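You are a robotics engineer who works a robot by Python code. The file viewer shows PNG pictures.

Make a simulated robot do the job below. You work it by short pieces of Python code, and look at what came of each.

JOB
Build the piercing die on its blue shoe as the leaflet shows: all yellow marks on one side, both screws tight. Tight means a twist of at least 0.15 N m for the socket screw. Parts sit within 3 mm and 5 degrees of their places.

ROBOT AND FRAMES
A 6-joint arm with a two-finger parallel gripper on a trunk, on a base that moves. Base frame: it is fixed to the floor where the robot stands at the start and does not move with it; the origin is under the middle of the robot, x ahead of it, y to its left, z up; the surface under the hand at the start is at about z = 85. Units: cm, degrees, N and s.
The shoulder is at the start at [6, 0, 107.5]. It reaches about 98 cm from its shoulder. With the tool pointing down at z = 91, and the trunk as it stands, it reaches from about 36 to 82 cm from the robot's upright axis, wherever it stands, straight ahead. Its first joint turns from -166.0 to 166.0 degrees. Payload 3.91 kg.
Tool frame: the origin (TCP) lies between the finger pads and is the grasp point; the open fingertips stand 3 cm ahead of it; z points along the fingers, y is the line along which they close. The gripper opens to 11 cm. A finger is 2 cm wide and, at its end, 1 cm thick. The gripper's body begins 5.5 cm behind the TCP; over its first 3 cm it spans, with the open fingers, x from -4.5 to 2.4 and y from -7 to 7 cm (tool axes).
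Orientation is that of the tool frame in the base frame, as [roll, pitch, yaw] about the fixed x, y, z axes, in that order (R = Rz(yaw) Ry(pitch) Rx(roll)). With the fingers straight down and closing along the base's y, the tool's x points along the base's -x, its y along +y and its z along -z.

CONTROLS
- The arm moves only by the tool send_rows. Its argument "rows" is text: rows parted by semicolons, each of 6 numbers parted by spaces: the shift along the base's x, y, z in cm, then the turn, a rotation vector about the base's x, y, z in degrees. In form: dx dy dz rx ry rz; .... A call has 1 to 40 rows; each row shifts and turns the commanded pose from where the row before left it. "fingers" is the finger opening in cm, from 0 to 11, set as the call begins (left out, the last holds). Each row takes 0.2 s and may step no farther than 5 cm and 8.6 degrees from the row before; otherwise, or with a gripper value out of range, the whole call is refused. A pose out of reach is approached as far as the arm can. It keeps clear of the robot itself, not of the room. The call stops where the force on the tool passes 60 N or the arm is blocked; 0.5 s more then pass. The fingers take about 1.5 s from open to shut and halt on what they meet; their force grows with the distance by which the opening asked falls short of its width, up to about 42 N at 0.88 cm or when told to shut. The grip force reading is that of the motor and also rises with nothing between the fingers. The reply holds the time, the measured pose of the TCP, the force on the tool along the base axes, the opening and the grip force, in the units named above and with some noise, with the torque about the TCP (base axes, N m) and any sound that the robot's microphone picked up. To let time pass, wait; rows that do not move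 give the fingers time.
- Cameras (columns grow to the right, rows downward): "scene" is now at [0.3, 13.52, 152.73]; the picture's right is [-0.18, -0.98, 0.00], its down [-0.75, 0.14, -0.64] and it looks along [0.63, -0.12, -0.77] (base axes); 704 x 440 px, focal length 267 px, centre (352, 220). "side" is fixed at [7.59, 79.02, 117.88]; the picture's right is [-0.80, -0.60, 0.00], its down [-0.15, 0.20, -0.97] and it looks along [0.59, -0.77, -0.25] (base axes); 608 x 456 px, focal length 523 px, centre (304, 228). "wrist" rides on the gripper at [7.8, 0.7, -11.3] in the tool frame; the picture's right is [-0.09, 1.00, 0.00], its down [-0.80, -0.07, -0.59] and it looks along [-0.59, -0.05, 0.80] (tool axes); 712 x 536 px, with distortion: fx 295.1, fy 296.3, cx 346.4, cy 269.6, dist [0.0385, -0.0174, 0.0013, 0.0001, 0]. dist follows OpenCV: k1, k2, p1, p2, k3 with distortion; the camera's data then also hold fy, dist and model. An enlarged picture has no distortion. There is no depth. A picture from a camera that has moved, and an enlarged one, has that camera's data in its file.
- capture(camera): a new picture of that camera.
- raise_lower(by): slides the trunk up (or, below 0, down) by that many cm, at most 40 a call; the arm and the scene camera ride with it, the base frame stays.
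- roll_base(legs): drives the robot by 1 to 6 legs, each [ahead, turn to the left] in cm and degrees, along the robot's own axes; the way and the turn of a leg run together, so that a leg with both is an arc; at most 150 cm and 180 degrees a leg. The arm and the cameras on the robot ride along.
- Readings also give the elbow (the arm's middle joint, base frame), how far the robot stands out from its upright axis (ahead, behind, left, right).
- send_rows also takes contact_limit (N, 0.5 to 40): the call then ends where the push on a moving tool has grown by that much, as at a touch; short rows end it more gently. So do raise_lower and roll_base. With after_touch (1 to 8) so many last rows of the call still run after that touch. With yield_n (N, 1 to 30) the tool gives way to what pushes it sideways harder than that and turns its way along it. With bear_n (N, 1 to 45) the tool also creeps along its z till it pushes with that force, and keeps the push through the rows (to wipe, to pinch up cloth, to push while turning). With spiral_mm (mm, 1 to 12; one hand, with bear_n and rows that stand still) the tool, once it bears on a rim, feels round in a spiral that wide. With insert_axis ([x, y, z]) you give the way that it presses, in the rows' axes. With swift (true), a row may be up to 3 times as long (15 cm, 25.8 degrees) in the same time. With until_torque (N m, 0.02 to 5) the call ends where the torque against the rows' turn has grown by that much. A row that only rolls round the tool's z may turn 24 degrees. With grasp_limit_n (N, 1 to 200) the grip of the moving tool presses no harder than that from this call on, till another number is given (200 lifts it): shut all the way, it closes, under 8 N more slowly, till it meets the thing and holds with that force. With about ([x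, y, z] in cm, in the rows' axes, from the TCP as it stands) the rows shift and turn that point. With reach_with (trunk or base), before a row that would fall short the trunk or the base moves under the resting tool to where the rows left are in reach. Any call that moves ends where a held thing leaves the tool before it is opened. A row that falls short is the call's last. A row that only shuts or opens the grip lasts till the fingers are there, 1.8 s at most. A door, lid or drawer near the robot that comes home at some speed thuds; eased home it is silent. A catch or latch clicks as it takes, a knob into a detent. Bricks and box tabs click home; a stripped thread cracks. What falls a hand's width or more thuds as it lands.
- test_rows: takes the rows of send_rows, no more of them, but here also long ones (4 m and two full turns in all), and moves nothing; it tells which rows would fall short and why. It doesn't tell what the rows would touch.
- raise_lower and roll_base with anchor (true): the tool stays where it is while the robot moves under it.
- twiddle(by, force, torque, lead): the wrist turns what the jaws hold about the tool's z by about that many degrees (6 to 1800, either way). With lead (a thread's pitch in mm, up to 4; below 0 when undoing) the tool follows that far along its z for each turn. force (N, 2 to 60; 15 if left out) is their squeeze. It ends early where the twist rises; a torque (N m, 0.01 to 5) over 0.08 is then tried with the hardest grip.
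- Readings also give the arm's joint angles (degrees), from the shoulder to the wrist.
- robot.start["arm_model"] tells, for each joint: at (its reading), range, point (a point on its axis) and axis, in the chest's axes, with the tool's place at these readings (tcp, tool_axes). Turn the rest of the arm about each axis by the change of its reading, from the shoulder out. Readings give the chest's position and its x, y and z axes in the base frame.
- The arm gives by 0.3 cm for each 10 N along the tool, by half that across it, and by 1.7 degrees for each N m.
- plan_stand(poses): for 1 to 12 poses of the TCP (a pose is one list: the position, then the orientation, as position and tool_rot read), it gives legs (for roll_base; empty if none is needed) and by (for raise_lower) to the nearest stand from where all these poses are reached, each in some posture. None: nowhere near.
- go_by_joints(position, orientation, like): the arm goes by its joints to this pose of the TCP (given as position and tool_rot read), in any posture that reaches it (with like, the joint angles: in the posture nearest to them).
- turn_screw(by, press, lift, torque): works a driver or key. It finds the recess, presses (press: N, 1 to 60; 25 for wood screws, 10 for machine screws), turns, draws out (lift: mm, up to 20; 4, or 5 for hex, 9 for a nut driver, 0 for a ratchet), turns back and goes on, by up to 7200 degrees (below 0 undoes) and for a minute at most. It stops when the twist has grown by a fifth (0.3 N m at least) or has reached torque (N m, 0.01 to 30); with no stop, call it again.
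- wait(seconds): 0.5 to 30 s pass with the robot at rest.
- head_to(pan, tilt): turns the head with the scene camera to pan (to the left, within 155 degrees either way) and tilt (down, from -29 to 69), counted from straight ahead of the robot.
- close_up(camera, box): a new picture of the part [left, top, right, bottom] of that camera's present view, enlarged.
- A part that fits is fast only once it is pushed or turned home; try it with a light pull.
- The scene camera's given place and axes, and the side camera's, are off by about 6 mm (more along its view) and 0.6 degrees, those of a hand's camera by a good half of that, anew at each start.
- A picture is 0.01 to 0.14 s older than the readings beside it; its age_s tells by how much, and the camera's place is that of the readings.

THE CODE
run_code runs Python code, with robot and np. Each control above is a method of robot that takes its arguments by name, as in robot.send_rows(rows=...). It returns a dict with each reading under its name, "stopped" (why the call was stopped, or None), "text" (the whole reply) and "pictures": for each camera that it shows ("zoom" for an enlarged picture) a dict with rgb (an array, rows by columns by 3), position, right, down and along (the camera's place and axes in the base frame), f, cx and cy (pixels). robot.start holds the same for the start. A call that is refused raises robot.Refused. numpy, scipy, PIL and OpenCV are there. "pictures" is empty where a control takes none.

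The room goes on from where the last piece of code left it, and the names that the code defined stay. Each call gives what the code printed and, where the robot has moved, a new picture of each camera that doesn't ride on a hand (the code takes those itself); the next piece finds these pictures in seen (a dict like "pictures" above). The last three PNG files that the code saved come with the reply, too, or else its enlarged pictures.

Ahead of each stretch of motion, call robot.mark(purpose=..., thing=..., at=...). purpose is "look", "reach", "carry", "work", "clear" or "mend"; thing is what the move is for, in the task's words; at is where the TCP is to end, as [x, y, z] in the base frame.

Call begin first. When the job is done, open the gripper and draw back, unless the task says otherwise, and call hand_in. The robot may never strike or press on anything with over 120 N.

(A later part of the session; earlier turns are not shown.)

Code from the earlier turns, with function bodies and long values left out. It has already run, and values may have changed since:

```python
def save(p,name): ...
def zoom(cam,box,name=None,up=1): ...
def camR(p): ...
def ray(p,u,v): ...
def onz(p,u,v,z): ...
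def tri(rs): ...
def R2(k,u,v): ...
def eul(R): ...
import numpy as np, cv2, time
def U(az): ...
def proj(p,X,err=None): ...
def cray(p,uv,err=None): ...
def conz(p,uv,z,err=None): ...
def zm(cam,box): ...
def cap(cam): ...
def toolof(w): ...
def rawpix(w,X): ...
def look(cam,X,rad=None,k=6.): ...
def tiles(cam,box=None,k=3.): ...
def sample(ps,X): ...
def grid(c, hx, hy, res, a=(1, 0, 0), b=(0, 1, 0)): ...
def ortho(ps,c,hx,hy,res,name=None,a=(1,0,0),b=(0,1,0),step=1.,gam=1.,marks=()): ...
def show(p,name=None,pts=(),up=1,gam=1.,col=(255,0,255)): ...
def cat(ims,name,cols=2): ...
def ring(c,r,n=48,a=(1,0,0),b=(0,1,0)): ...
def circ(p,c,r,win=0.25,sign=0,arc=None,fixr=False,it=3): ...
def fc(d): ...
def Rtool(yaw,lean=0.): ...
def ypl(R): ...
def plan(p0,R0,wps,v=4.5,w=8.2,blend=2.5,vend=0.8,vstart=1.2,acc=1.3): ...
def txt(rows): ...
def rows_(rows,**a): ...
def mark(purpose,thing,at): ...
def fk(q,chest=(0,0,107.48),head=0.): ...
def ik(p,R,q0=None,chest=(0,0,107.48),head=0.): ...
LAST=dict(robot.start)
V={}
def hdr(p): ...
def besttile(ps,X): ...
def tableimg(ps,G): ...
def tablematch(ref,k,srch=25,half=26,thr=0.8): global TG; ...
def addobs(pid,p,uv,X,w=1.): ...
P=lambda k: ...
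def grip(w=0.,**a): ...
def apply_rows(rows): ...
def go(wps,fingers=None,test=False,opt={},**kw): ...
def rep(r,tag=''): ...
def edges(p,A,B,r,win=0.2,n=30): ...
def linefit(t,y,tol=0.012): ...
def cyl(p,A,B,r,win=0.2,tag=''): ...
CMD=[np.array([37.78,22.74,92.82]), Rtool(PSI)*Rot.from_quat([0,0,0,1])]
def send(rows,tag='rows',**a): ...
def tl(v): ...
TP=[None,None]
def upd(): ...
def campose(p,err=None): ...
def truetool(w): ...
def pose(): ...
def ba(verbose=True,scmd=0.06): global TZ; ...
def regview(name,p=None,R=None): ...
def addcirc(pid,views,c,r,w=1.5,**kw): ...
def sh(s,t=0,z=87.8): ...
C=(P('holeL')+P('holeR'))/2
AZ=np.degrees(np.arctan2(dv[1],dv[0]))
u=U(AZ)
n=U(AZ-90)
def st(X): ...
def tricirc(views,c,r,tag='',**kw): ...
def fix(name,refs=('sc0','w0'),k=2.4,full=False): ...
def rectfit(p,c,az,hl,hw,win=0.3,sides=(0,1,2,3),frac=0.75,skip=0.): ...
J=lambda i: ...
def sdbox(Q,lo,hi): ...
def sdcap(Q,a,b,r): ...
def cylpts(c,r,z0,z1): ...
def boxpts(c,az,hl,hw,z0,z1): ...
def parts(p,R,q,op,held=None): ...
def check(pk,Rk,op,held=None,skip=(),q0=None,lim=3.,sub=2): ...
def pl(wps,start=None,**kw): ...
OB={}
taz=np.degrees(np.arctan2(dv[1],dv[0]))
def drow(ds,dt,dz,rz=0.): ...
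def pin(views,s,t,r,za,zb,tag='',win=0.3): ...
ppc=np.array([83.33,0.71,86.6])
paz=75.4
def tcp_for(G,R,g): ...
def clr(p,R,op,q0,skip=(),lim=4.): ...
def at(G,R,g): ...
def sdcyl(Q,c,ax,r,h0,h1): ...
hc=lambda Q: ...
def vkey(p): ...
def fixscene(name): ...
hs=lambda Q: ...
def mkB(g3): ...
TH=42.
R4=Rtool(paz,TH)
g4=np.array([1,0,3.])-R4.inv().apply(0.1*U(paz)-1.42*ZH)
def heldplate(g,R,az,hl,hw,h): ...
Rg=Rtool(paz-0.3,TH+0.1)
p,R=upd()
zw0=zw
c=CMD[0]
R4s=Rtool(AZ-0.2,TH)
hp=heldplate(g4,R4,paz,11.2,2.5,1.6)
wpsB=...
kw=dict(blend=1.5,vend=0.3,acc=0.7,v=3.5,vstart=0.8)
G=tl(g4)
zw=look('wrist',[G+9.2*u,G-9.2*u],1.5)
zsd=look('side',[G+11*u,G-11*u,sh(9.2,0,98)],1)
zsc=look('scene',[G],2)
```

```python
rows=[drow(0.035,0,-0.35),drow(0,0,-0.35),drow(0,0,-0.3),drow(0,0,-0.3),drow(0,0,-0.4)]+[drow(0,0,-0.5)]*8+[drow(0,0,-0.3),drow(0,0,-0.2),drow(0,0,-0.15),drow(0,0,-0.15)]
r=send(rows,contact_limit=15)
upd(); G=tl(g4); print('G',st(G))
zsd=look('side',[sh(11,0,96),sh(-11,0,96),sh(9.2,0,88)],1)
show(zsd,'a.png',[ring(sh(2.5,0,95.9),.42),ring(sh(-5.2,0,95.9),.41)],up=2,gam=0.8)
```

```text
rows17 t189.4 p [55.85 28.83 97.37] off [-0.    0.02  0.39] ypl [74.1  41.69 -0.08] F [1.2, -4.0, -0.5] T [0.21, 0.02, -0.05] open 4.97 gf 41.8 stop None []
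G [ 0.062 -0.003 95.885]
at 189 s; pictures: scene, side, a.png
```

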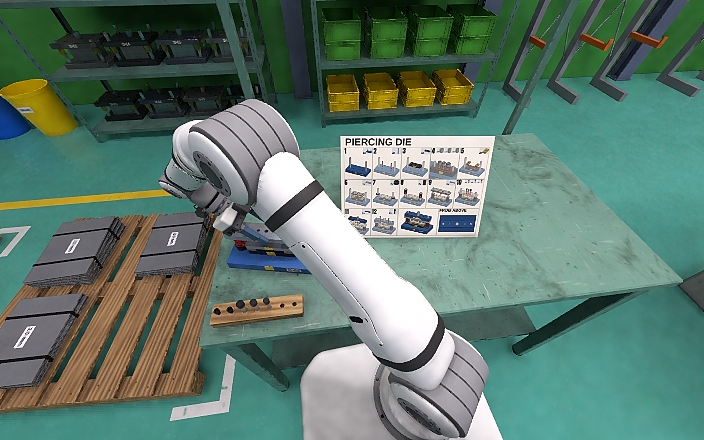

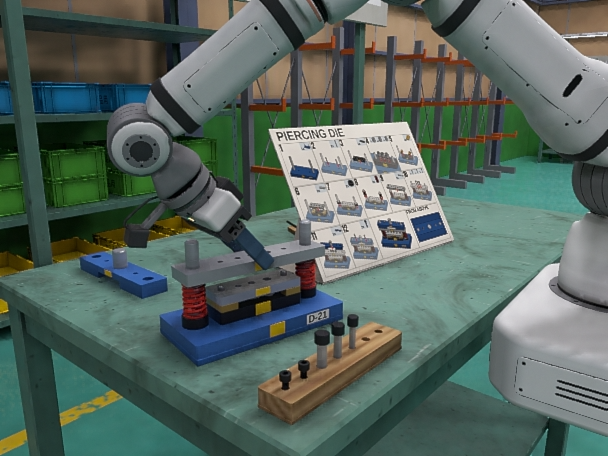

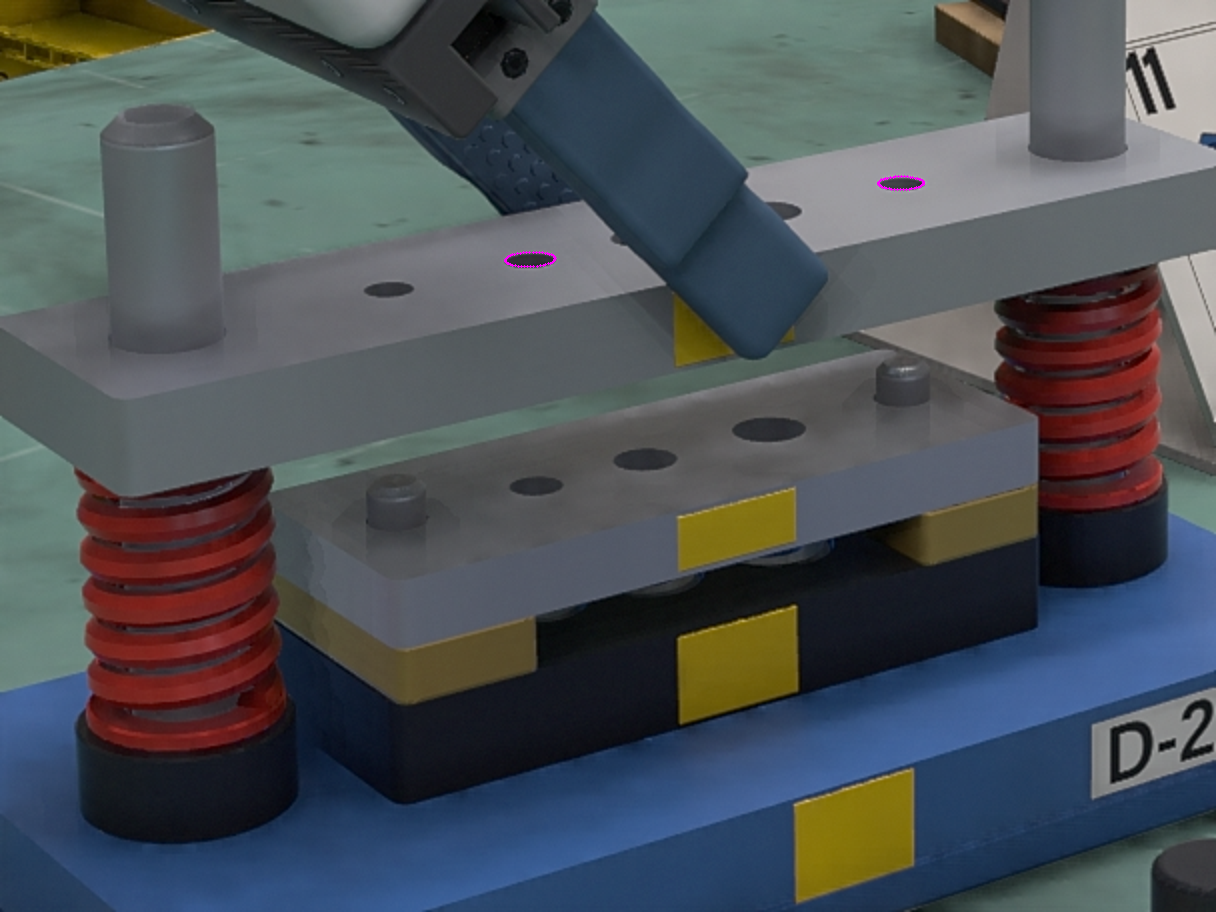

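```python
OB.pop('pp'); OB['plate']=boxpts(C,AZ,11.2,2.5,94.3,95.9)
zr=look('side',[P('p1'),P('p3'),P('s2'),P('p1')-[0,0,4]],1.); zrs=look('scene',[P('p2')],3)
PP={}
for k,r_ in (('p1',0.4),('p2',0.5),('p3',0.6)):
    x=st(P(k)); a,b=pin([zr,V['w5'],V['w2']],x[0],x[1],r_,89.8,88.2,k,win=0.2); PP[k]=sh(a[0],a[1],P(k)[2]); print(PP[k],P(k))
    cyl(zr,PP[k]-[0,0,0.5],PP[k]-[0,0,1.0],r_+0.3,tag='head')
pts=[ring(PP[k]*[1,1,0]+[0,0,z],r_) for k,r_ in (('p1',0.7),('p2',0.8),('p3',0.9)) for z in (91.7,90.5)]+[ring(P(k)*[1,1,0]+[0,0,z],0.65) for k in ('s1','s2') for z in (89.3,88.5)]
show(zr,'a.png',pts,up=2,gam=0.7)
```

```text
side dir [-0.85 -0.52  0.  ] offA -0.028 offB -0.031 r 0.396 n 30
     wrist dir [-0.29  0.96  0.  ] offA 0.091 offB 0.089 r 0.394 n 30
     wrist dir [0.72 0.7  0.  ] offA 0.056 offB 0.055 r 0.392 n 30
p1 at 89.8 [ -3.615 -17.07 ] at 88.2 [ -3.616 -17.067]
[38.052 28.676 91.599] [38.069 28.585 91.599]
head side dir [-0.85 -0.52  0.  ] offA 0.002 offB 0.003 r 0.688 n 30
     side dir [-0.84 -0.54  0.  ] offA -0.030 offB -0.026 r 0.496 n 30
     wrist dir [-0.16  0.99  0.  ] offA 0.076 offB 0.079 r 0.492 n 30
     wrist dir [0.79 0.62 0.  ] offA 0.044 offB 0.046 r 0.497 n 30
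p2 at 89.8 [ -0.686 -17.72 ] at 88.2 [ -0.684 -17.724]
[38.232 31.671 91.632] [38.241 31.595 91.632]
head side dir [-0.84 -0.54  0.  ] offA 0.007 offB 0.003 r 0.790 n 30
     side dir [-0.82 -0.57  0.  ] offA -0.026 offB -0.022 r 0.600 n 30
     wrist dir [-0.01  1.    0.  ] offA 0.110 offB 0.099 r 0.592 n 30
     wrist dir [0.84 0.55 0.  ] offA 0.024 offB 0.035 r 0.598 n 29
p3 at 89.8 [  2.25  -18.386] at 88.2 [  2.242 -18.372]
[38.398 34.677 91.611] [38.442 34.567 91.611]
head side dir [-0.82 -0.57  0.  ] offA 0.002 offB -0.001 r 0.892 n 30
at 189 s; pictures: a.png
```

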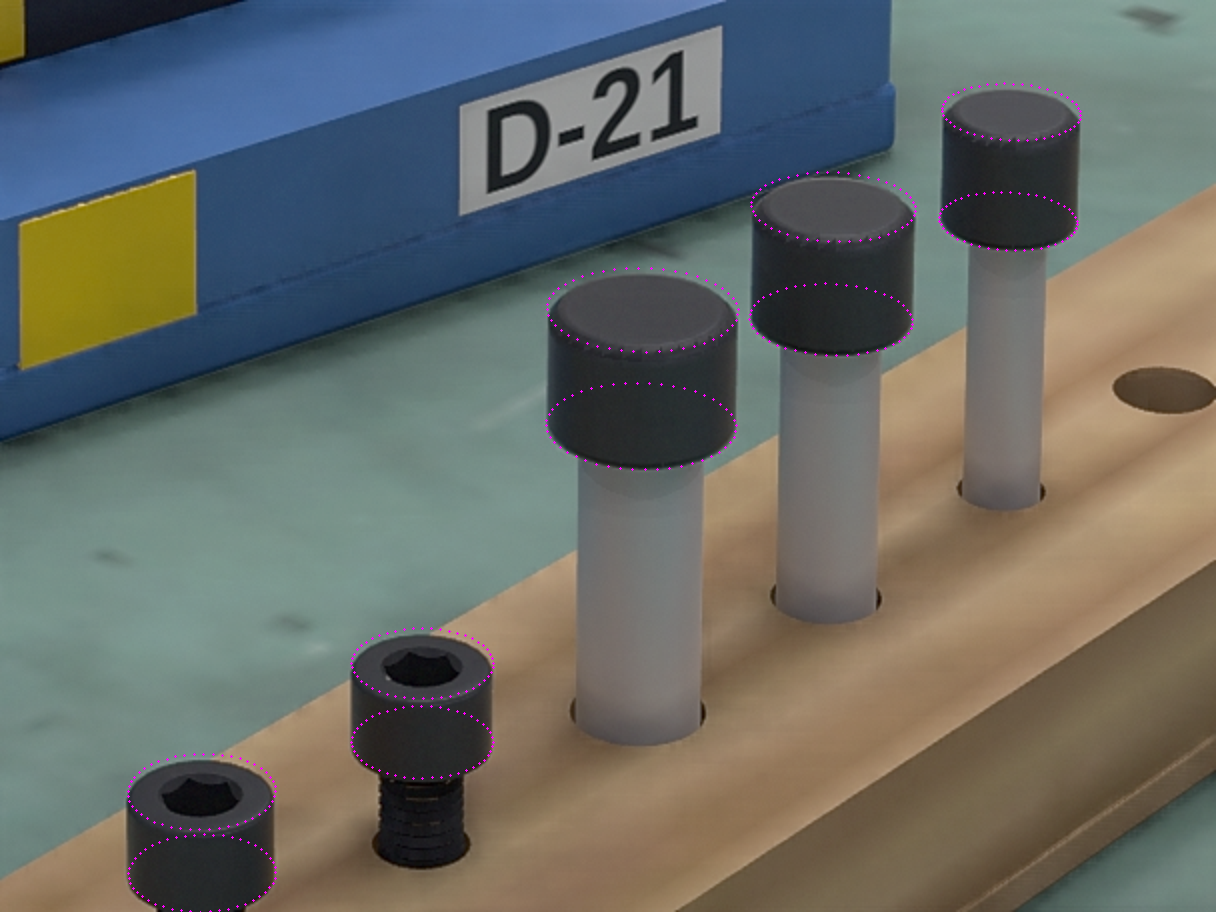

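```python
for k in PP: PP[k][2]=91.7
RR_=Rtool(84); RA=Rtool(AZ); c=CMD[0]+[0,0,0.35]
wpsA=[(c+[0,0,4.2],R4s),(sh(3,-9,101.5),Rtool(78,22)),(PP['p3']+[0,0,6],RR_),(PP['p3']+[0,0,2.0],RR_)]
q=check(*pl(wpsA,start=[c,CMD[1]],blend=1.3,vend=0.4,acc=0.9),6.4)
mark('clear','punch plate',c+[0,0,4.2])
send([[0,0,0.35,0,0,0],[0,0,0,0,0,0]],fingers=6.2)
mark('reach','large punch',PP['p3']+[0,0,2.0])
go(wpsA,blend=1.3,vend=0.4,acc=0.9)
def headrel(k,r_):
    p,R=upd(); zb=look('wrist',[PP[k],PP[k]-[0,0,3]],1.3); d=circ(zb,PP[k]-[0,0,0.08],r_,win=0.3); rel=R.inv().apply(d['c']-p); print(fc(d),'rel',rel)
    show(zb,'a.png',[ring(d['c'],d['r'])],gam=0.6); return rel
rel=headrel('p3',0.88)
```

```text
rows 12 ik err 0.00 q min [-55.  19.   0.  83. -20.  34. 151.] max [-42.  45.   0. 124.   0.  91. 156.] max step [ 2.  5.  0.  7.  3. 10.  2.]
   [(('finger', 'plate'), (0.69, 0.0)), (('body', 'pilL'), (1.28, 0.0)), (('finger', 'rack'), (2.25, 12.0)), (('finger', 'strip'), (2.73, 0.0))]
rows2 t190.8 p [55.67 28.73 97.22] off [-0.18 -0.07 -0.11] ypl [74.01 41.72 -0.19] F [0.3, -1.0, -0.4] T [0.0, -0.04, -0.01] open 6.18 gf 0.1 stop None []
go12 t193.4 p [38.23 34.63 93.68] off [-0.17 -0.04 -0.02] ypl [84.22 -0.14  0.29] F [0.5, -0.8, -1.1] T [0.0, -0.01, -0.03] open 6.18 gf 0.1 stop None []
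[38.319 34.703 91.62 ] r0.894 n77 e0.007 rel [0.073 0.075 2.058]
at 193 s; pictures: scene, side, a.png
```

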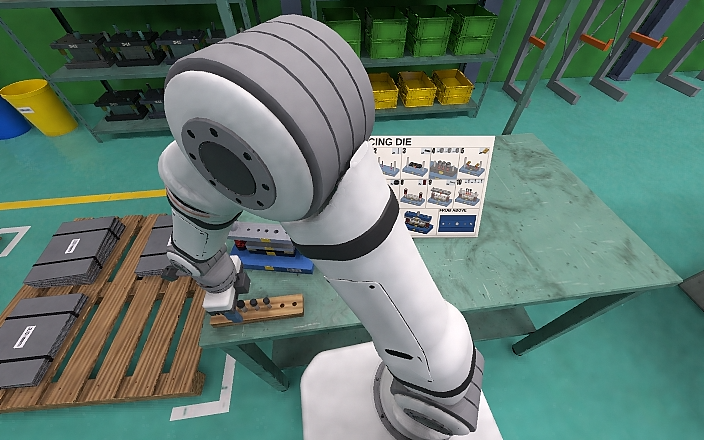

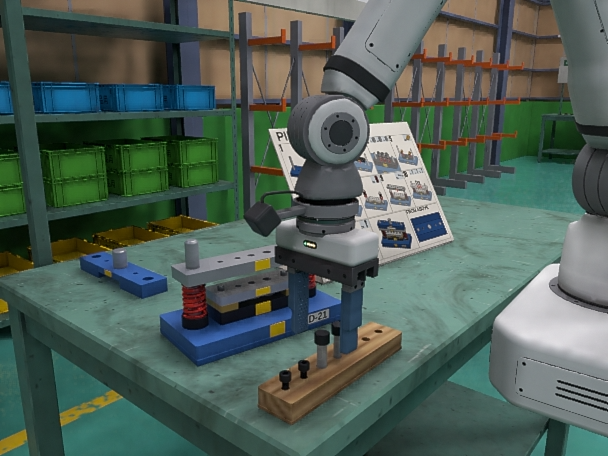

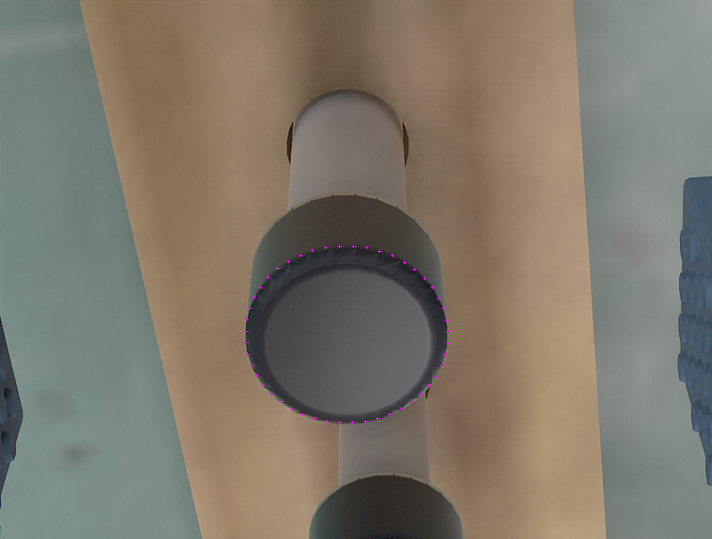

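```python
def carry_punch(name,s,r_,rel,view):
    c=CMD[0]; s0=s-rel[0]
    mark('carry',name,sh(s,0,99.1))
    go([(c+[0,0,4.0],RR_),(sh(s+1,-8,105.3),Rtool(77)),(sh(s0,0,105.5),RA),(sh(s0,0,104.7),RA)],blend=1.2,vend=0.3,acc=0.8,vstart=1.0)
    fix(view)
    print('tool',st(TP[0]))
    zw=look('wrist',[tl([0,0,2]),sh(s,0,95.9)],1.2); zsd=look('side',[tl([0,0,3]),sh(s,0,95.9)],1.); zsc=look('scene',[tl([0,0,6])],2)
    cat([show(z,gam=0.8) for z in (zw,zsd,zsc)],'a.png')
    z0=TP[0][2]
    a,b=pin([zw,zsd],s,0,r_,z0-4.6,z0-7.8,'punch')
    tricirc([zw,zsd],sh(s,0,95.9),r_+0.025,'hole')
    return zw,zsd,zsc
grip(0.)
zw,zsd,zsc=carry_punch('large punch',-2.3,0.6,rel,'w23')
for s,r_ in ((2.5,.425),(0.3,.525)): tricirc([V['w23'],look('side',sh(s,0,95.9),1)],sh(s,0,95.9),r_,s)
for s,r_ in ((2.5,.475),(0.3,.575),(-2.3,.675)): tricirc([look('side',sh(s,0,91.8),1)],sh(s,0,91.8),r_,s)
```

```text
grip t194.6 p [38.24 34.65 93.64] off [-0.16 -0.03 -0.06] ypl [84.22 -0.15  0.29] F [-0.1, 0.1, 0.8] T [-0.01, -0.04, 0.01] open 1.65 gf 42.0 stop None ['mean force: [0.18, -0.13, -0.02]']
go11 t197.3 p [ 54.75  25.24 104.81] off [-0.06  0.06  0.11] ypl [74.33 -0.22  0.21] F [-0.6, -0.4, -1.1] T [0.0, 0.01, -0.01] open 1.65 gf 41.8 stop None []
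sc0 w23 63 matches; shift [-0.087  0.069  0.   ] sd [0.062 0.058 0.   ]
w0 w23 46 matches; shift [-0.149  0.048  0.   ] sd [0.074 0.074 0.   ]
fix [ 0.052 -0.032 -0.12  -0.06  -0.175 -0.145] true-cmd [ 0.012  0.021 -0.014] ypl [74.19 -0.21  0.4 ]
tool [ -2.35    0.007 104.685]
     wrist dir [-0.93  0.38  0.  ] offA -0.038 offB -0.081 r 0.598 n 30
     side dir [-0.75 -0.66  0.  ] offA 0.019 offB -0.012 r 0.590 n 30
punch at 100.0853222596525 [-2.344  0.033] at 96.8853222596525 [-2.336  0.077]
    wrist [-2.282 -0.022 95.9  ] r0.628 n54
    side [-2.268 -0.053 95.9  ] r0.616 n78
hole shoe coords [-2.287 -0.023 95.889] [0.001, 0.001]
    wrist [ 2.517 -0.019 95.9  ] r0.424 n90
    side [ 2.528 -0.048 95.9  ] r0.418 n86
2.5 shoe coords [ 2.514 -0.02  95.89 ] [0.001, 0.001]
    wrist [ 0.314 -0.021 95.9  ] r0.524 n90
    side [ 0.329 -0.05  95.9  ] r0.516 n86
0.3 shoe coords [ 0.311 -0.021 95.89 ] [0.0, 0.0]
    side [ 2.525 -0.017 91.8  ] r0.458 n78
    side [ 0.322 -0.006 91.8  ] r0.557 n86
    side [-2.278 -0.004 91.8  ] r0.657 n82
at 197 s; pictures: scene, side, a.png
```

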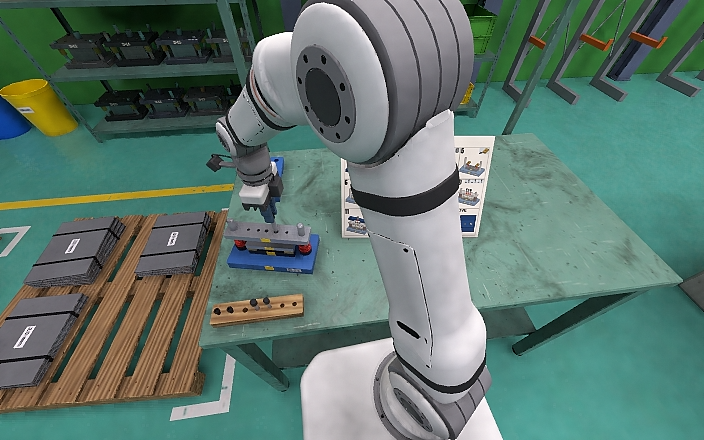

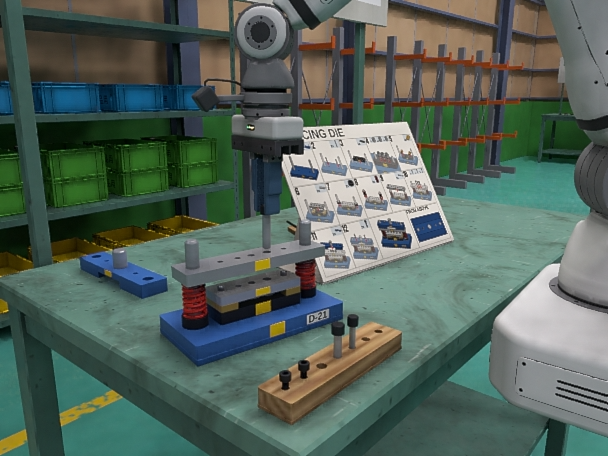

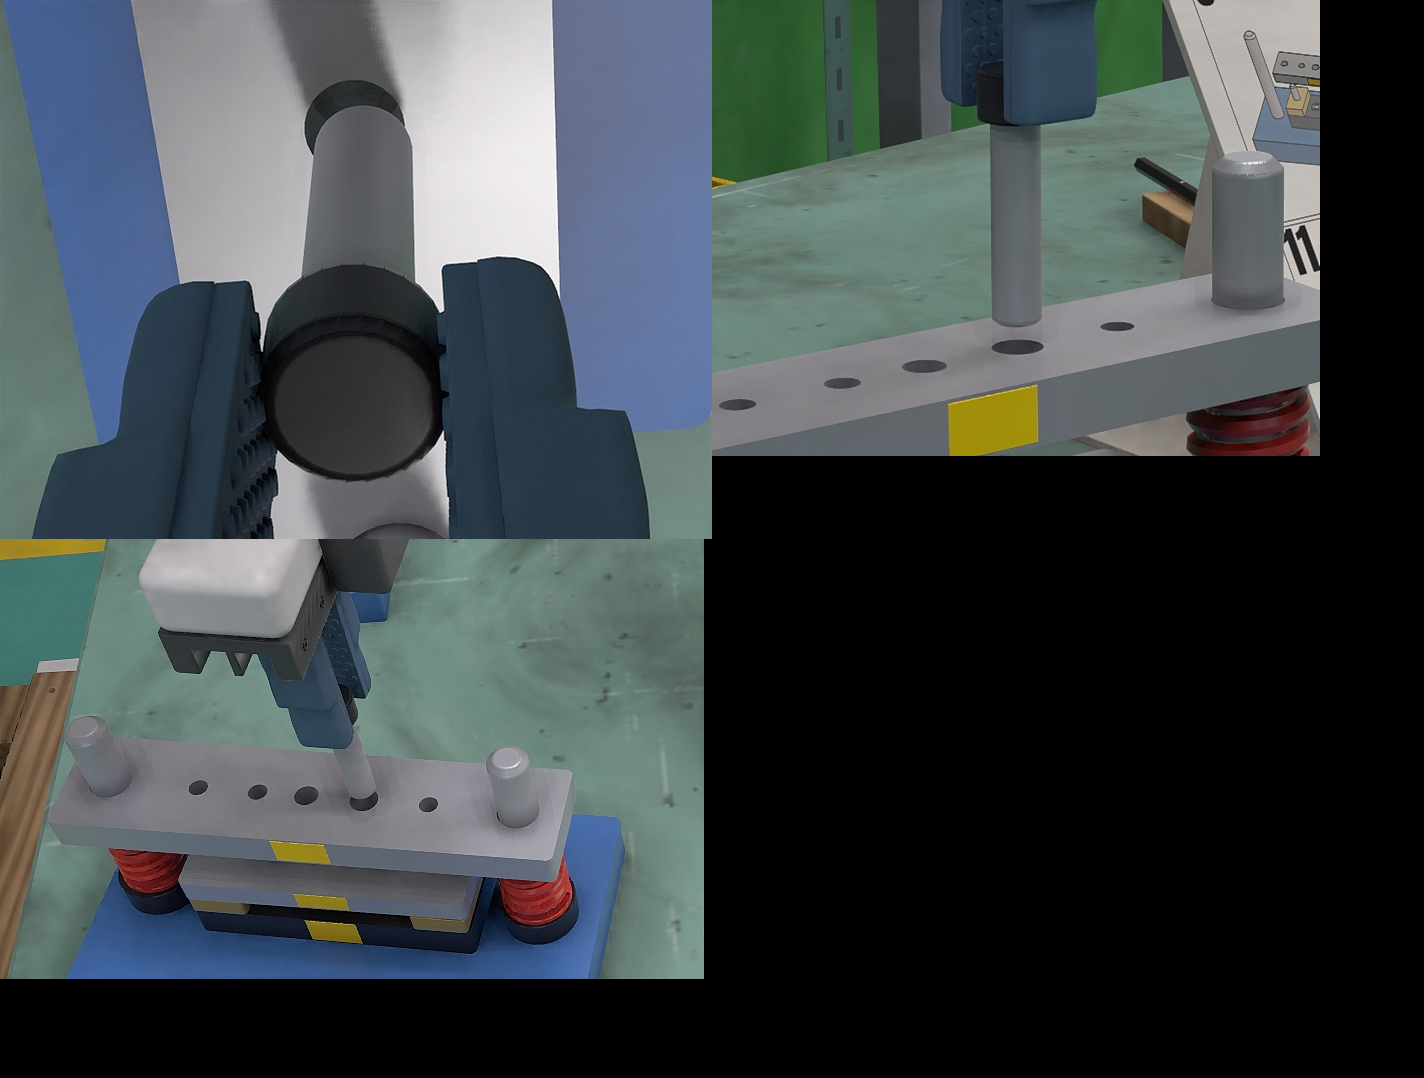

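```python
def insert_punch(ds,dt,ru,rn,depth):
    d=ds*u+dt*n; w=ru*u+rn*n
    rows=[[d[0],d[1],-0.15,w[0],w[1],0],drow(0,0,-0.2),drow(0,0,-0.25),drow(0,0,-0.3)]
    rest=depth-0.9-0.2; k=int(np.ceil(rest/0.45)); rows+=[drow(0,0,-rest/k)]*k+[drow(0,0,-0.2),drow(0,0,-0.12)]
    r=send(rows,contact_limit=8); upd(); print('tool',st(TP[0]))
    show(look('side',[sh(3,0,97.5),sh(-3,0,97.5),sh(0,0,90)],1.5),'a.png',up=1.5,gam=0.8)
    return r
r=insert_punch(0.05,-0.01,0.6,0,5.6)
```

```text
rows16 t200.8 p [54.66 25.21 99.09] off [-0.16 -0.03  0.11] ypl [74.41 -0.1  -0.25] F [-0.5, -0.7, 3.1] T [-0.01, 0.05, 0.02] open 1.65 gf 42.4 stop None []
tool [-2.391 -0.151 99.09 ]
at 201 s; pictures: scene, side, a.png
```

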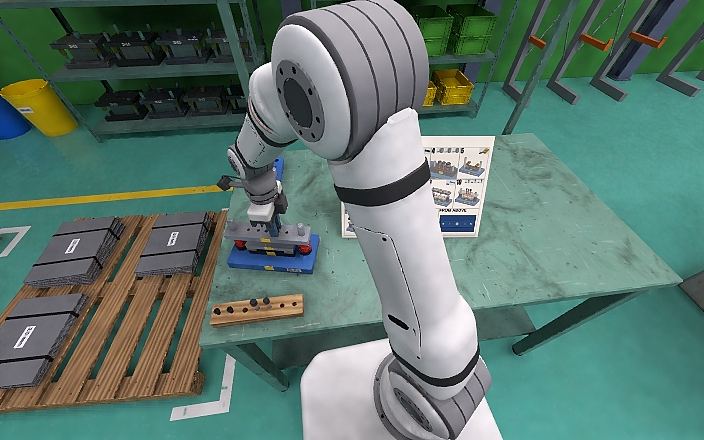

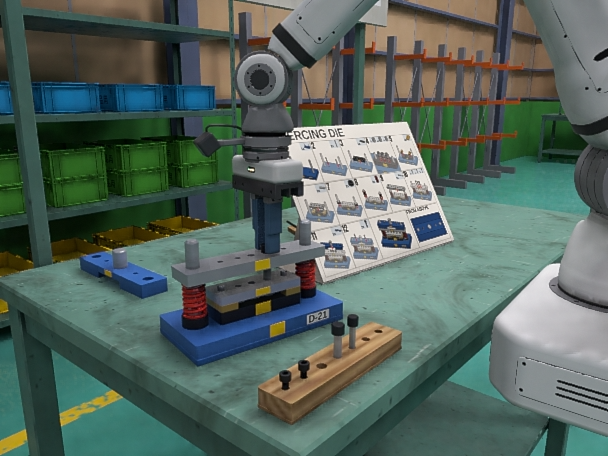

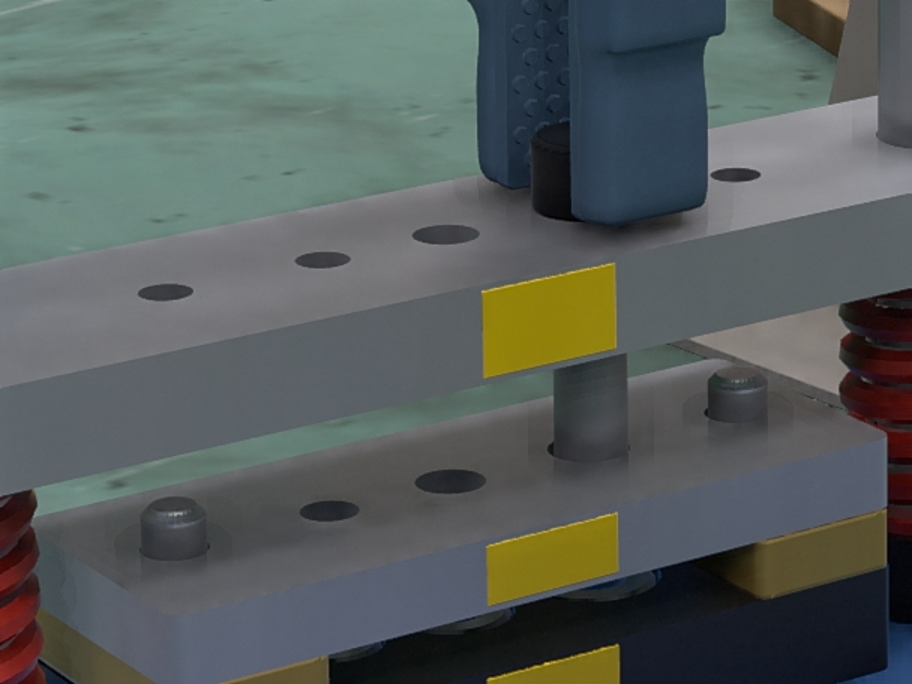

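```python
def fetch_punch(prev,name,k,r_):
    mark('clear',prev,CMD[0]+[0,0,2.6])
    grip(3.2)
    c=CMD[0]
    mark('reach',name,PP[k]+[0,0,2.0])
    go([(c+[0,0,2.8],RA),(sh(st(c)[0],-7,101.8),Rtool(77)),(PP[k]+[0.06,0.03,5.5],RR_),(PP[k]+[0.06,0.03,2.0],RR_)],blend=1.0,vend=0.4,acc=0.9)
    return headrel(k,r_)
rel=fetch_punch('large punch','medium punch','p2',0.78)
assert abs(rel[0])<0.25 and abs(rel[1])<0.2
grip(0.)
zw,zsd,zsc=carry_punch('medium punch',0.31,0.5,rel,'w24')
```

```text
grip t201.8 p [54.67 25.21 99.05] off [-0.14 -0.03  0.07] ypl [74.4  -0.08 -0.32] F [0.1, -0.5, -0.5] T [-0.04, -0.01, 0.0] open 3.14 gf 0.0 stop None ['mean force: [-0.1, 0.0, 0.38]']
go10 t204.2 p [38.24 31.67 93.66] off [-0.05 -0.04 -0.04] ypl [84.36  0.11  0.1 ] F [-0.1, 0.1, -0.4] T [0.0, 0.0, 0.02] open 3.14 gf 0.1 stop None []
[38.234 31.674 91.62 ] r0.800 n78 e0.007 rel [ 0.011 -0.014  2.044]
grip t205.0 p [38.27 31.67 93.63] off [-0.02 -0.03 -0.07] ypl [84.35  0.12  0.1 ] F [-0.7, 0.6, 0.4] T [-0.01, 0.02, 0.02] open 1.43 gf 42.3 stop None ['mean force: [0.01, 0.01, 0.19]']
go11 t207.6 p [ 55.52  27.71 104.55] off [-0.02 -0.04 -0.15] ypl [74.25 -0.24  0.17] F [0.0, 0.2, -0.8] T [0.03, 0.03, 0.0] open 1.43 gf 42.1 stop None []
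sc0 w24 71 matches; shift [-0.246 -0.12   0.   ] sd [0.044 0.021 0.   ]
w0 w24 51 matches; shift [-0.211 -0.12   0.   ] sd [0.06  0.055 0.   ]
fix [ 0.121  0.112  0.048  0.048 -0.113  0.095] true-cmd [ 0.14   0.073 -0.11 ] ypl [74.35 -0.32  0.26]
tool [  0.409   0.113 104.59 ]
     wrist dir [-0.92  0.39  0.  ] offA -0.091 offB -0.072 r 0.508 n 27
     side dir [-0.73 -0.68  0.  ] offA -0.155 offB -0.162 r 0.494 n 30
punch at 99.99037588941005 [0.427 0.105] at 96.79037588941004 [0.446 0.089]
    wrist [ 0.168  0.053 95.9  ] r0.520 n50
    side [ 0.331 -0.052 95.9  ] r0.519 n76
hole shoe coords [ 0.204  0.071 95.866] [0.05, 0.05]
at 208 s; pictures: scene, side, a.png
```

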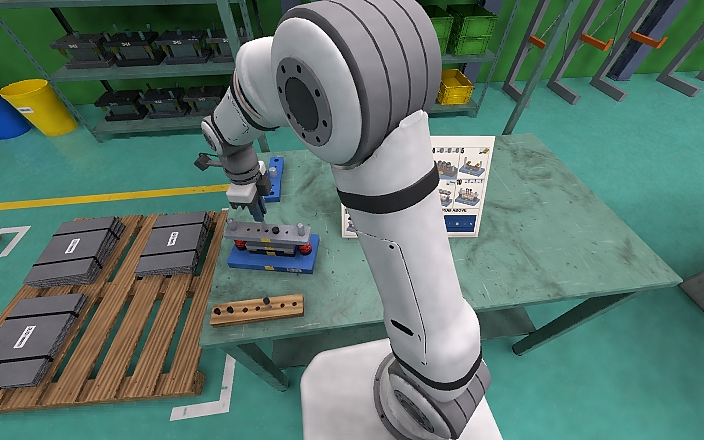

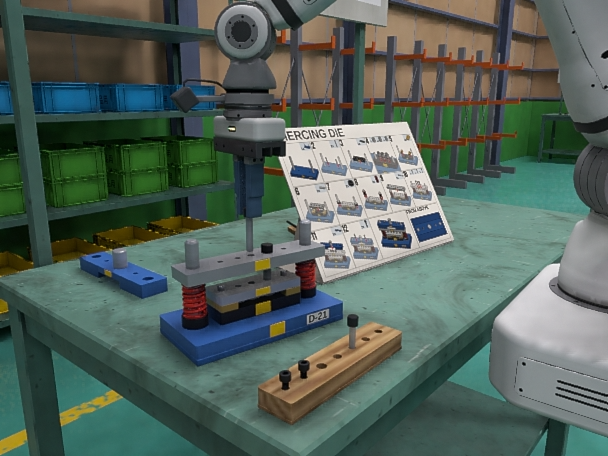

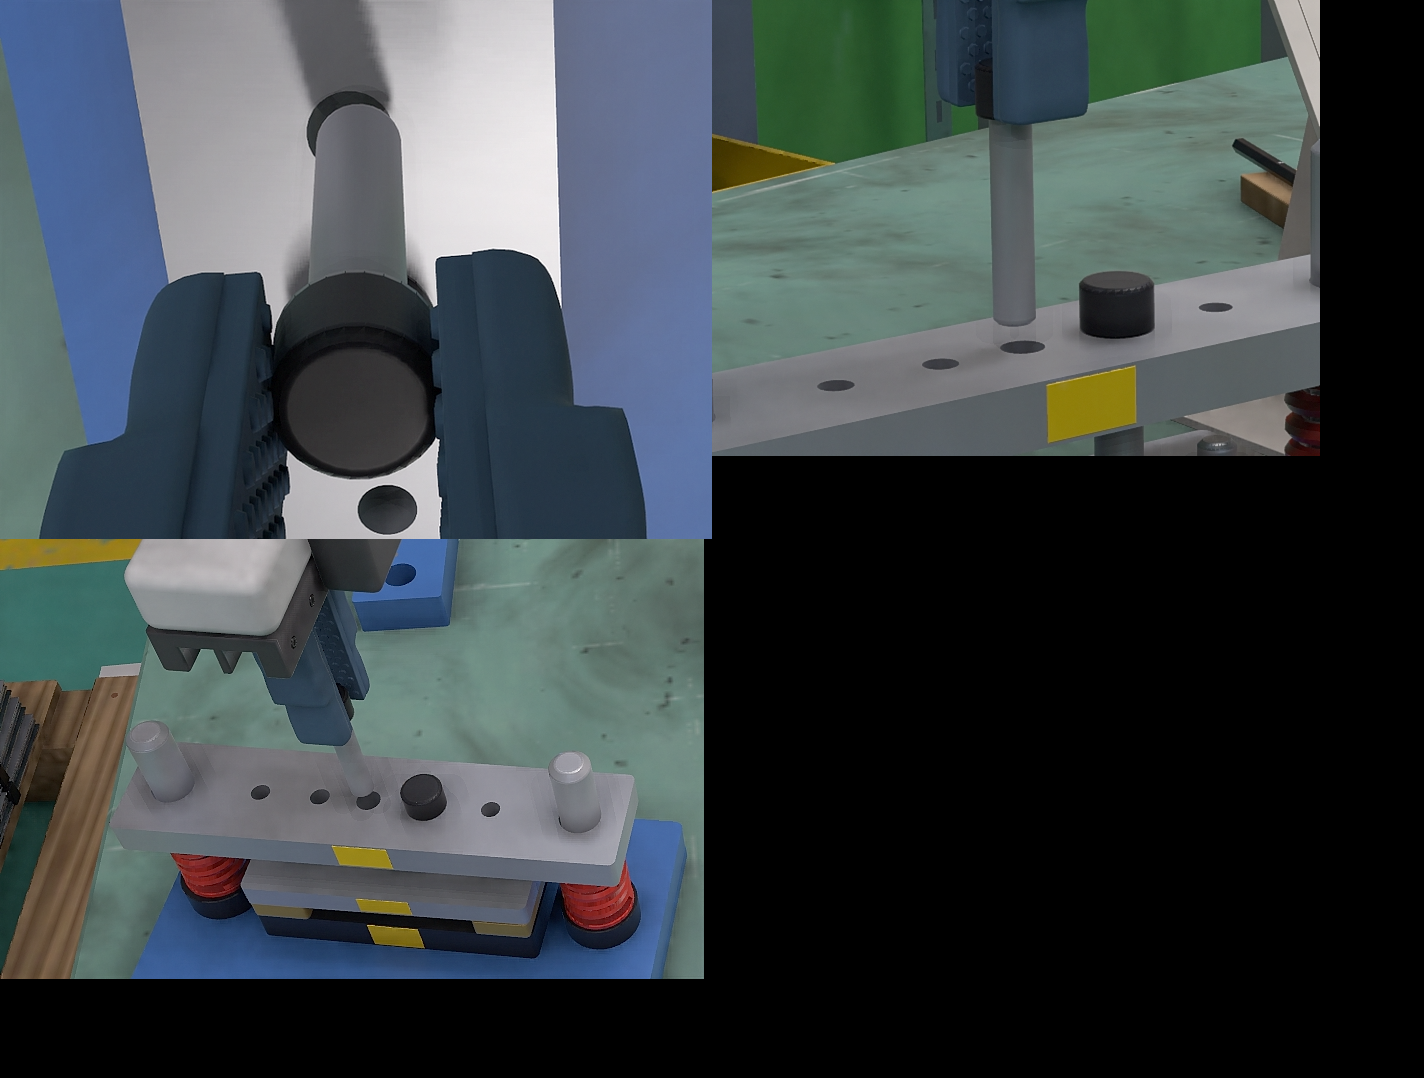

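```python
r=insert_punch(-0.125,-0.105,0,0,5.54)
```

```text
rows16 t211.1 p [55.45 27.59 99.14] off [ 0.04 -0.07  0.1 ] ypl [74.32 -0.51  0.29] F [1.9, 1.2, 0.8] T [0.06, -0.06, -0.01] open 1.42 gf 41.6 stop None []
tool [ 0.119 -0.044 99.138]
at 211 s; pictures: scene, side, a.png
```

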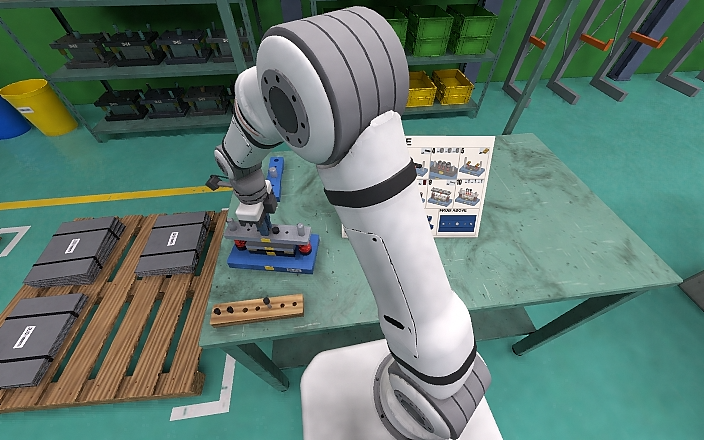

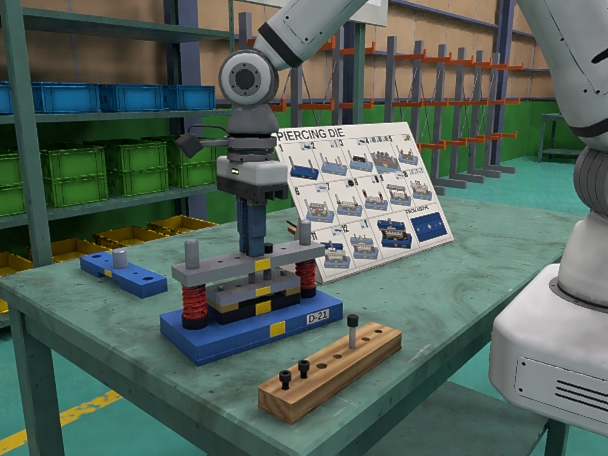

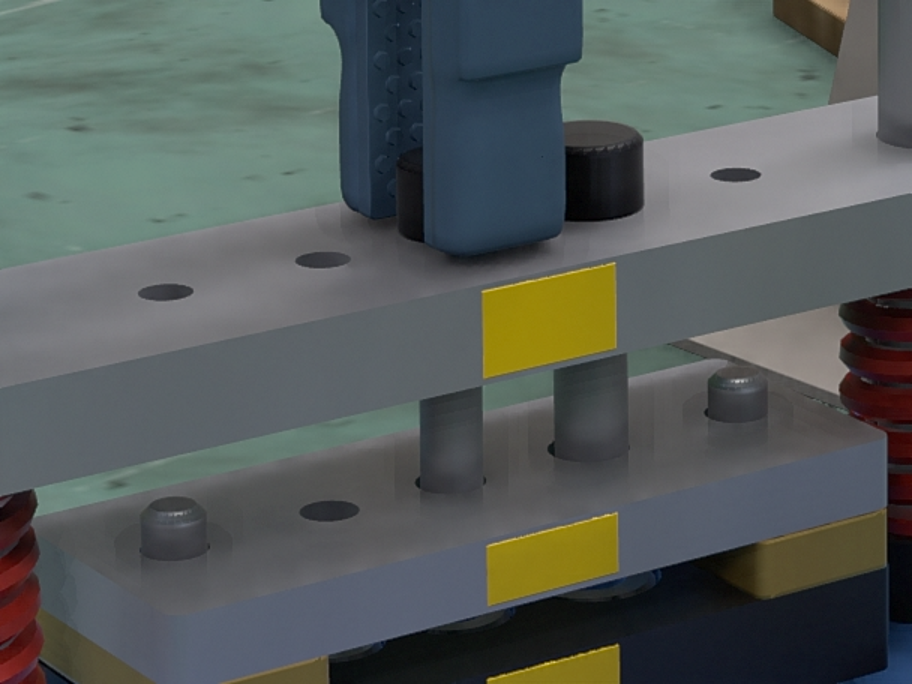

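```python
rel=fetch_punch('medium punch','small punch','p1',0.68)
assert abs(rel[0])<0.25 and abs(rel[1])<0.2
grip(0.)
zw,zsd,zsc=carry_punch('small punch',2.51,0.4,rel,'w25')
```

```text
grip t211.9 p [55.46 27.73 99.03] off [ 0.06  0.07 -0.01] ypl [74.39 -0.13  0.52] F [0.0, 0.1, 0.4] T [-0.01, 0.02, 0.01] open 3.24 gf 0.0 stop None ['mean force: [0.64, 0.93, 0.05]']
go10 t214.3 p [38.03 28.7  93.61] off [-0.09 -0.01 -0.09] ypl [84.42  0.12  0.38] F [-0.1, 0.6, 0.4] T [0.03, -0.03, -0.01] open 3.24 gf 0.0 stop None []
[38.018 28.661 91.62 ] r0.702 n71 e0.008 rel [-0.033 -0.017  1.992]
grip t215.1 p [38.04 28.71 93.59] off [-0.07  0.   -0.11] ypl [84.42  0.13  0.37] F [0.0, 0.5, -0.3] T [0.04, -0.01, -0.03] open 1.25 gf 41.7 stop None ['mean force: [-0.39, -0.03, -0.03]']
go11 t217.8 p [ 56.15  30.03 104.72] off [-0.01  0.12  0.02] ypl [74.58  0.04  0.13] F [1.1, 0.1, -0.2] T [0.03, -0.01, 0.01] open 1.25 gf 42.5 stop None []
sc0 w25 68 matches; shift [-0.043 -0.024  0.   ] sd [0.025 0.025 0.   ]
w0 w25 59 matches; shift [-0.043 -0.025  0.   ] sd [0.027 0.058 0.   ]
fix [ 0.034  0.005 -0.002  0.032 -0.021 -0.014] true-cmd [0.031 0.134 0.015] ypl [74.57  0.    0.15]
tool [  2.682  -0.006 104.716]
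     wrist dir [-0.93  0.37  0.  ] offA 0.037 offB 0.059 r 0.406 n 29
     side dir [-0.71 -0.7   0.  ] offA -0.096 offB -0.089 r 0.396 n 30
punch at 100.11604880105862 [ 2.633 -0.024] at 96.91604880105862 [ 2.638 -0.045]
    wrist [ 2.519 -0.037 95.9  ] r0.429 n58
    side [ 2.528 -0.054 95.9  ] r0.416 n90
hole shoe coords [ 2.518 -0.037 95.894] [0.001, 0.001]
at 218 s; pictures: scene, side, a.png
```

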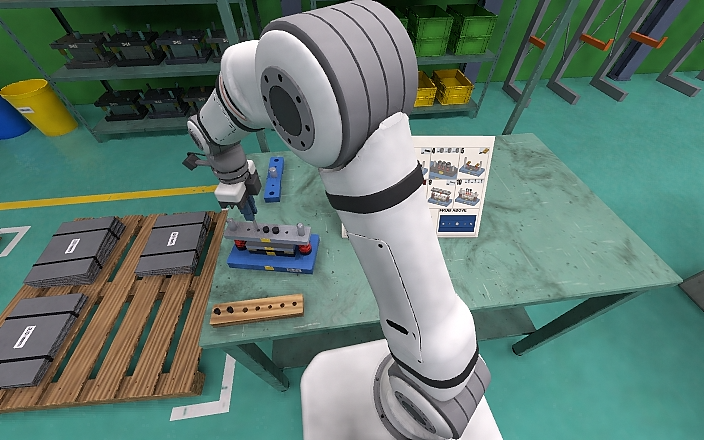

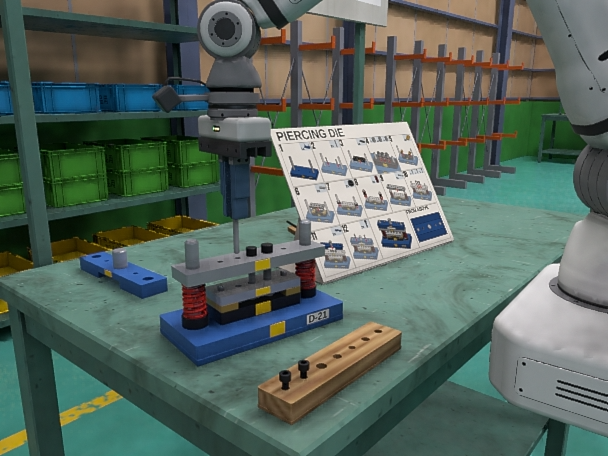

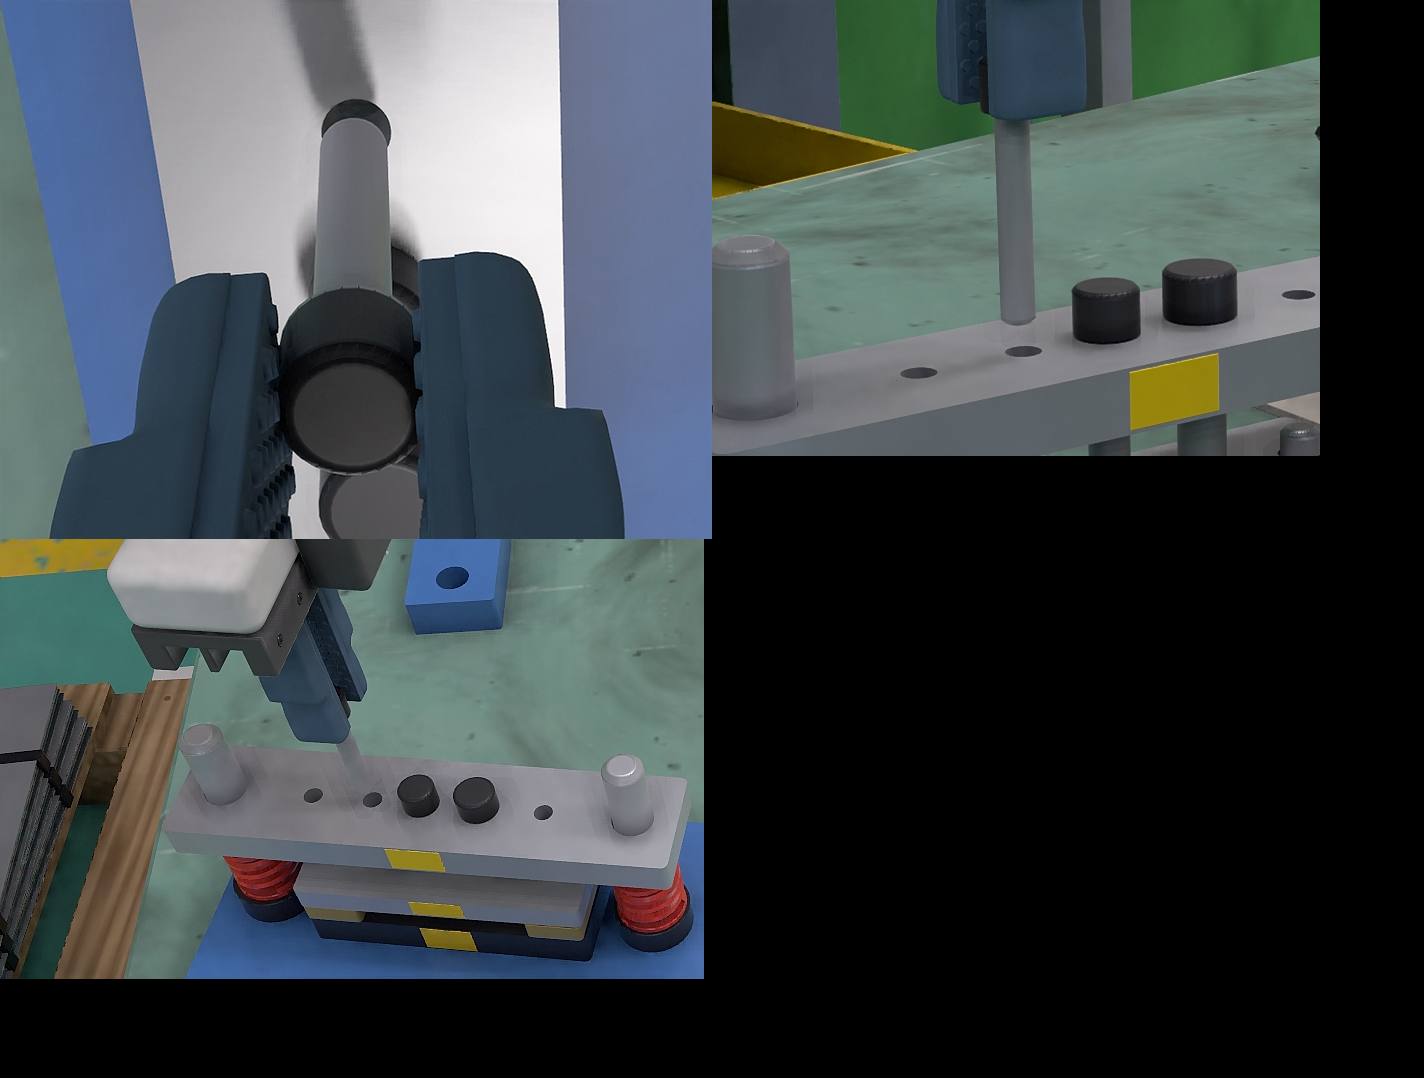

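```python
r=insert_punch(-0.11,0.015,0,0,5.7)
tc=(P('topN')+P('topF'))/2; tc[2]=87.4; ut=U(taz)
zt=look('side',[tc+11*ut,tc-11*ut,tc+[0,0,4]],1.)
for s,r_ in ((9.2,.925),(5.2,.45),(-5.2,.45),(-9.2,.925)):
    c=tc+s*ut; rs=[]
    for v in (V['sc0'],[zt],V['w19'],V['w2']):
        t=besttile(v,c)
        if t:
            d=circ(t[1],c,r_); print(s,t[1]['cam'],fc(d))
            if d and d['n']>45: rs.append(cray(t[1],d['uv']))
    if len(rs)>1: print('  ->',tri(rs))
print(rectfit(V['sc0'],tc,taz,11.2,2.5,skip=3), rectfit(V['w19'],tc,taz,11.2,2.5))
show(zt,'b.png',up=2)
```

```text
rows17 t221.4 p [56.21 29.86 99.06] off [0.07 0.06 0.18] ypl [74.08 -0.06  0.1 ] F [-1.0, 2.2, 2.5] T [0.08, 0.01, 0.0] open 1.25 gf 42.1 stop None []
tool [ 2.508  0.063 99.06 ]
9.2 scene [97.351 26.601 87.4  ] r0.916 n65 e0.012
9.2 side [97.405 26.539 87.4  ] r0.921 n71 e0.011
9.2 wrist [97.339 26.594 87.4  ] r0.923 n80 e0.010
  -> (array([97.308, 26.593, 87.429]), [0.002, 0.004, 0.004])
5.2 scene [93.376 26.864 87.4  ] r0.335 n48 e0.009
5.2 side [93.407 26.918 87.4  ] r0.444 n74 e0.011
5.2 wrist [93.351 26.978 87.4  ] r0.442 n89 e0.010
  -> (array([93.374, 26.926, 87.399]), [0.061, 0.014, 0.056])
-5.2 scene [83.01  27.963 87.4  ] r0.433 n77 e0.013
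-5.2 side [83.043 27.905 87.4  ] r0.442 n71 e0.010
-5.2 wrist [82.984 27.962 87.4  ] r0.450 n90 e0.007
-5.2 wrist [83.013 27.978 87.4  ] r0.451 n72 e0.007
  -> (array([82.965, 27.957, 87.432]), [0.003, 0.001, 0.002, 0.001])
-9.2 scene [79.034 28.349 87.4  ] r0.918 n74 e0.013
-9.2 side [79.05 28.29 87.4 ] r0.926 n72 e0.007
-9.2 wrist [78.997 28.345 87.4  ] r0.930 n90 e0.006
-9.2 wrist [79.027 28.358 87.4  ] r0.928 n72 e0.008
  -> (array([78.984, 28.339, 87.433]), [0.007, 0.004, 0.003, 0.001])
[(1, 0.029, -5.45, 13), (3, 0.006, -5.46, 14)] [(0, 0.021, -6.08, 25), (1, 0.017, -5.45, 21), (2, -0.004, -5.42, 40), (3, -0.001, -5.46, 20)]
at 221 s; pictures: scene, side, a.png, b.png
```

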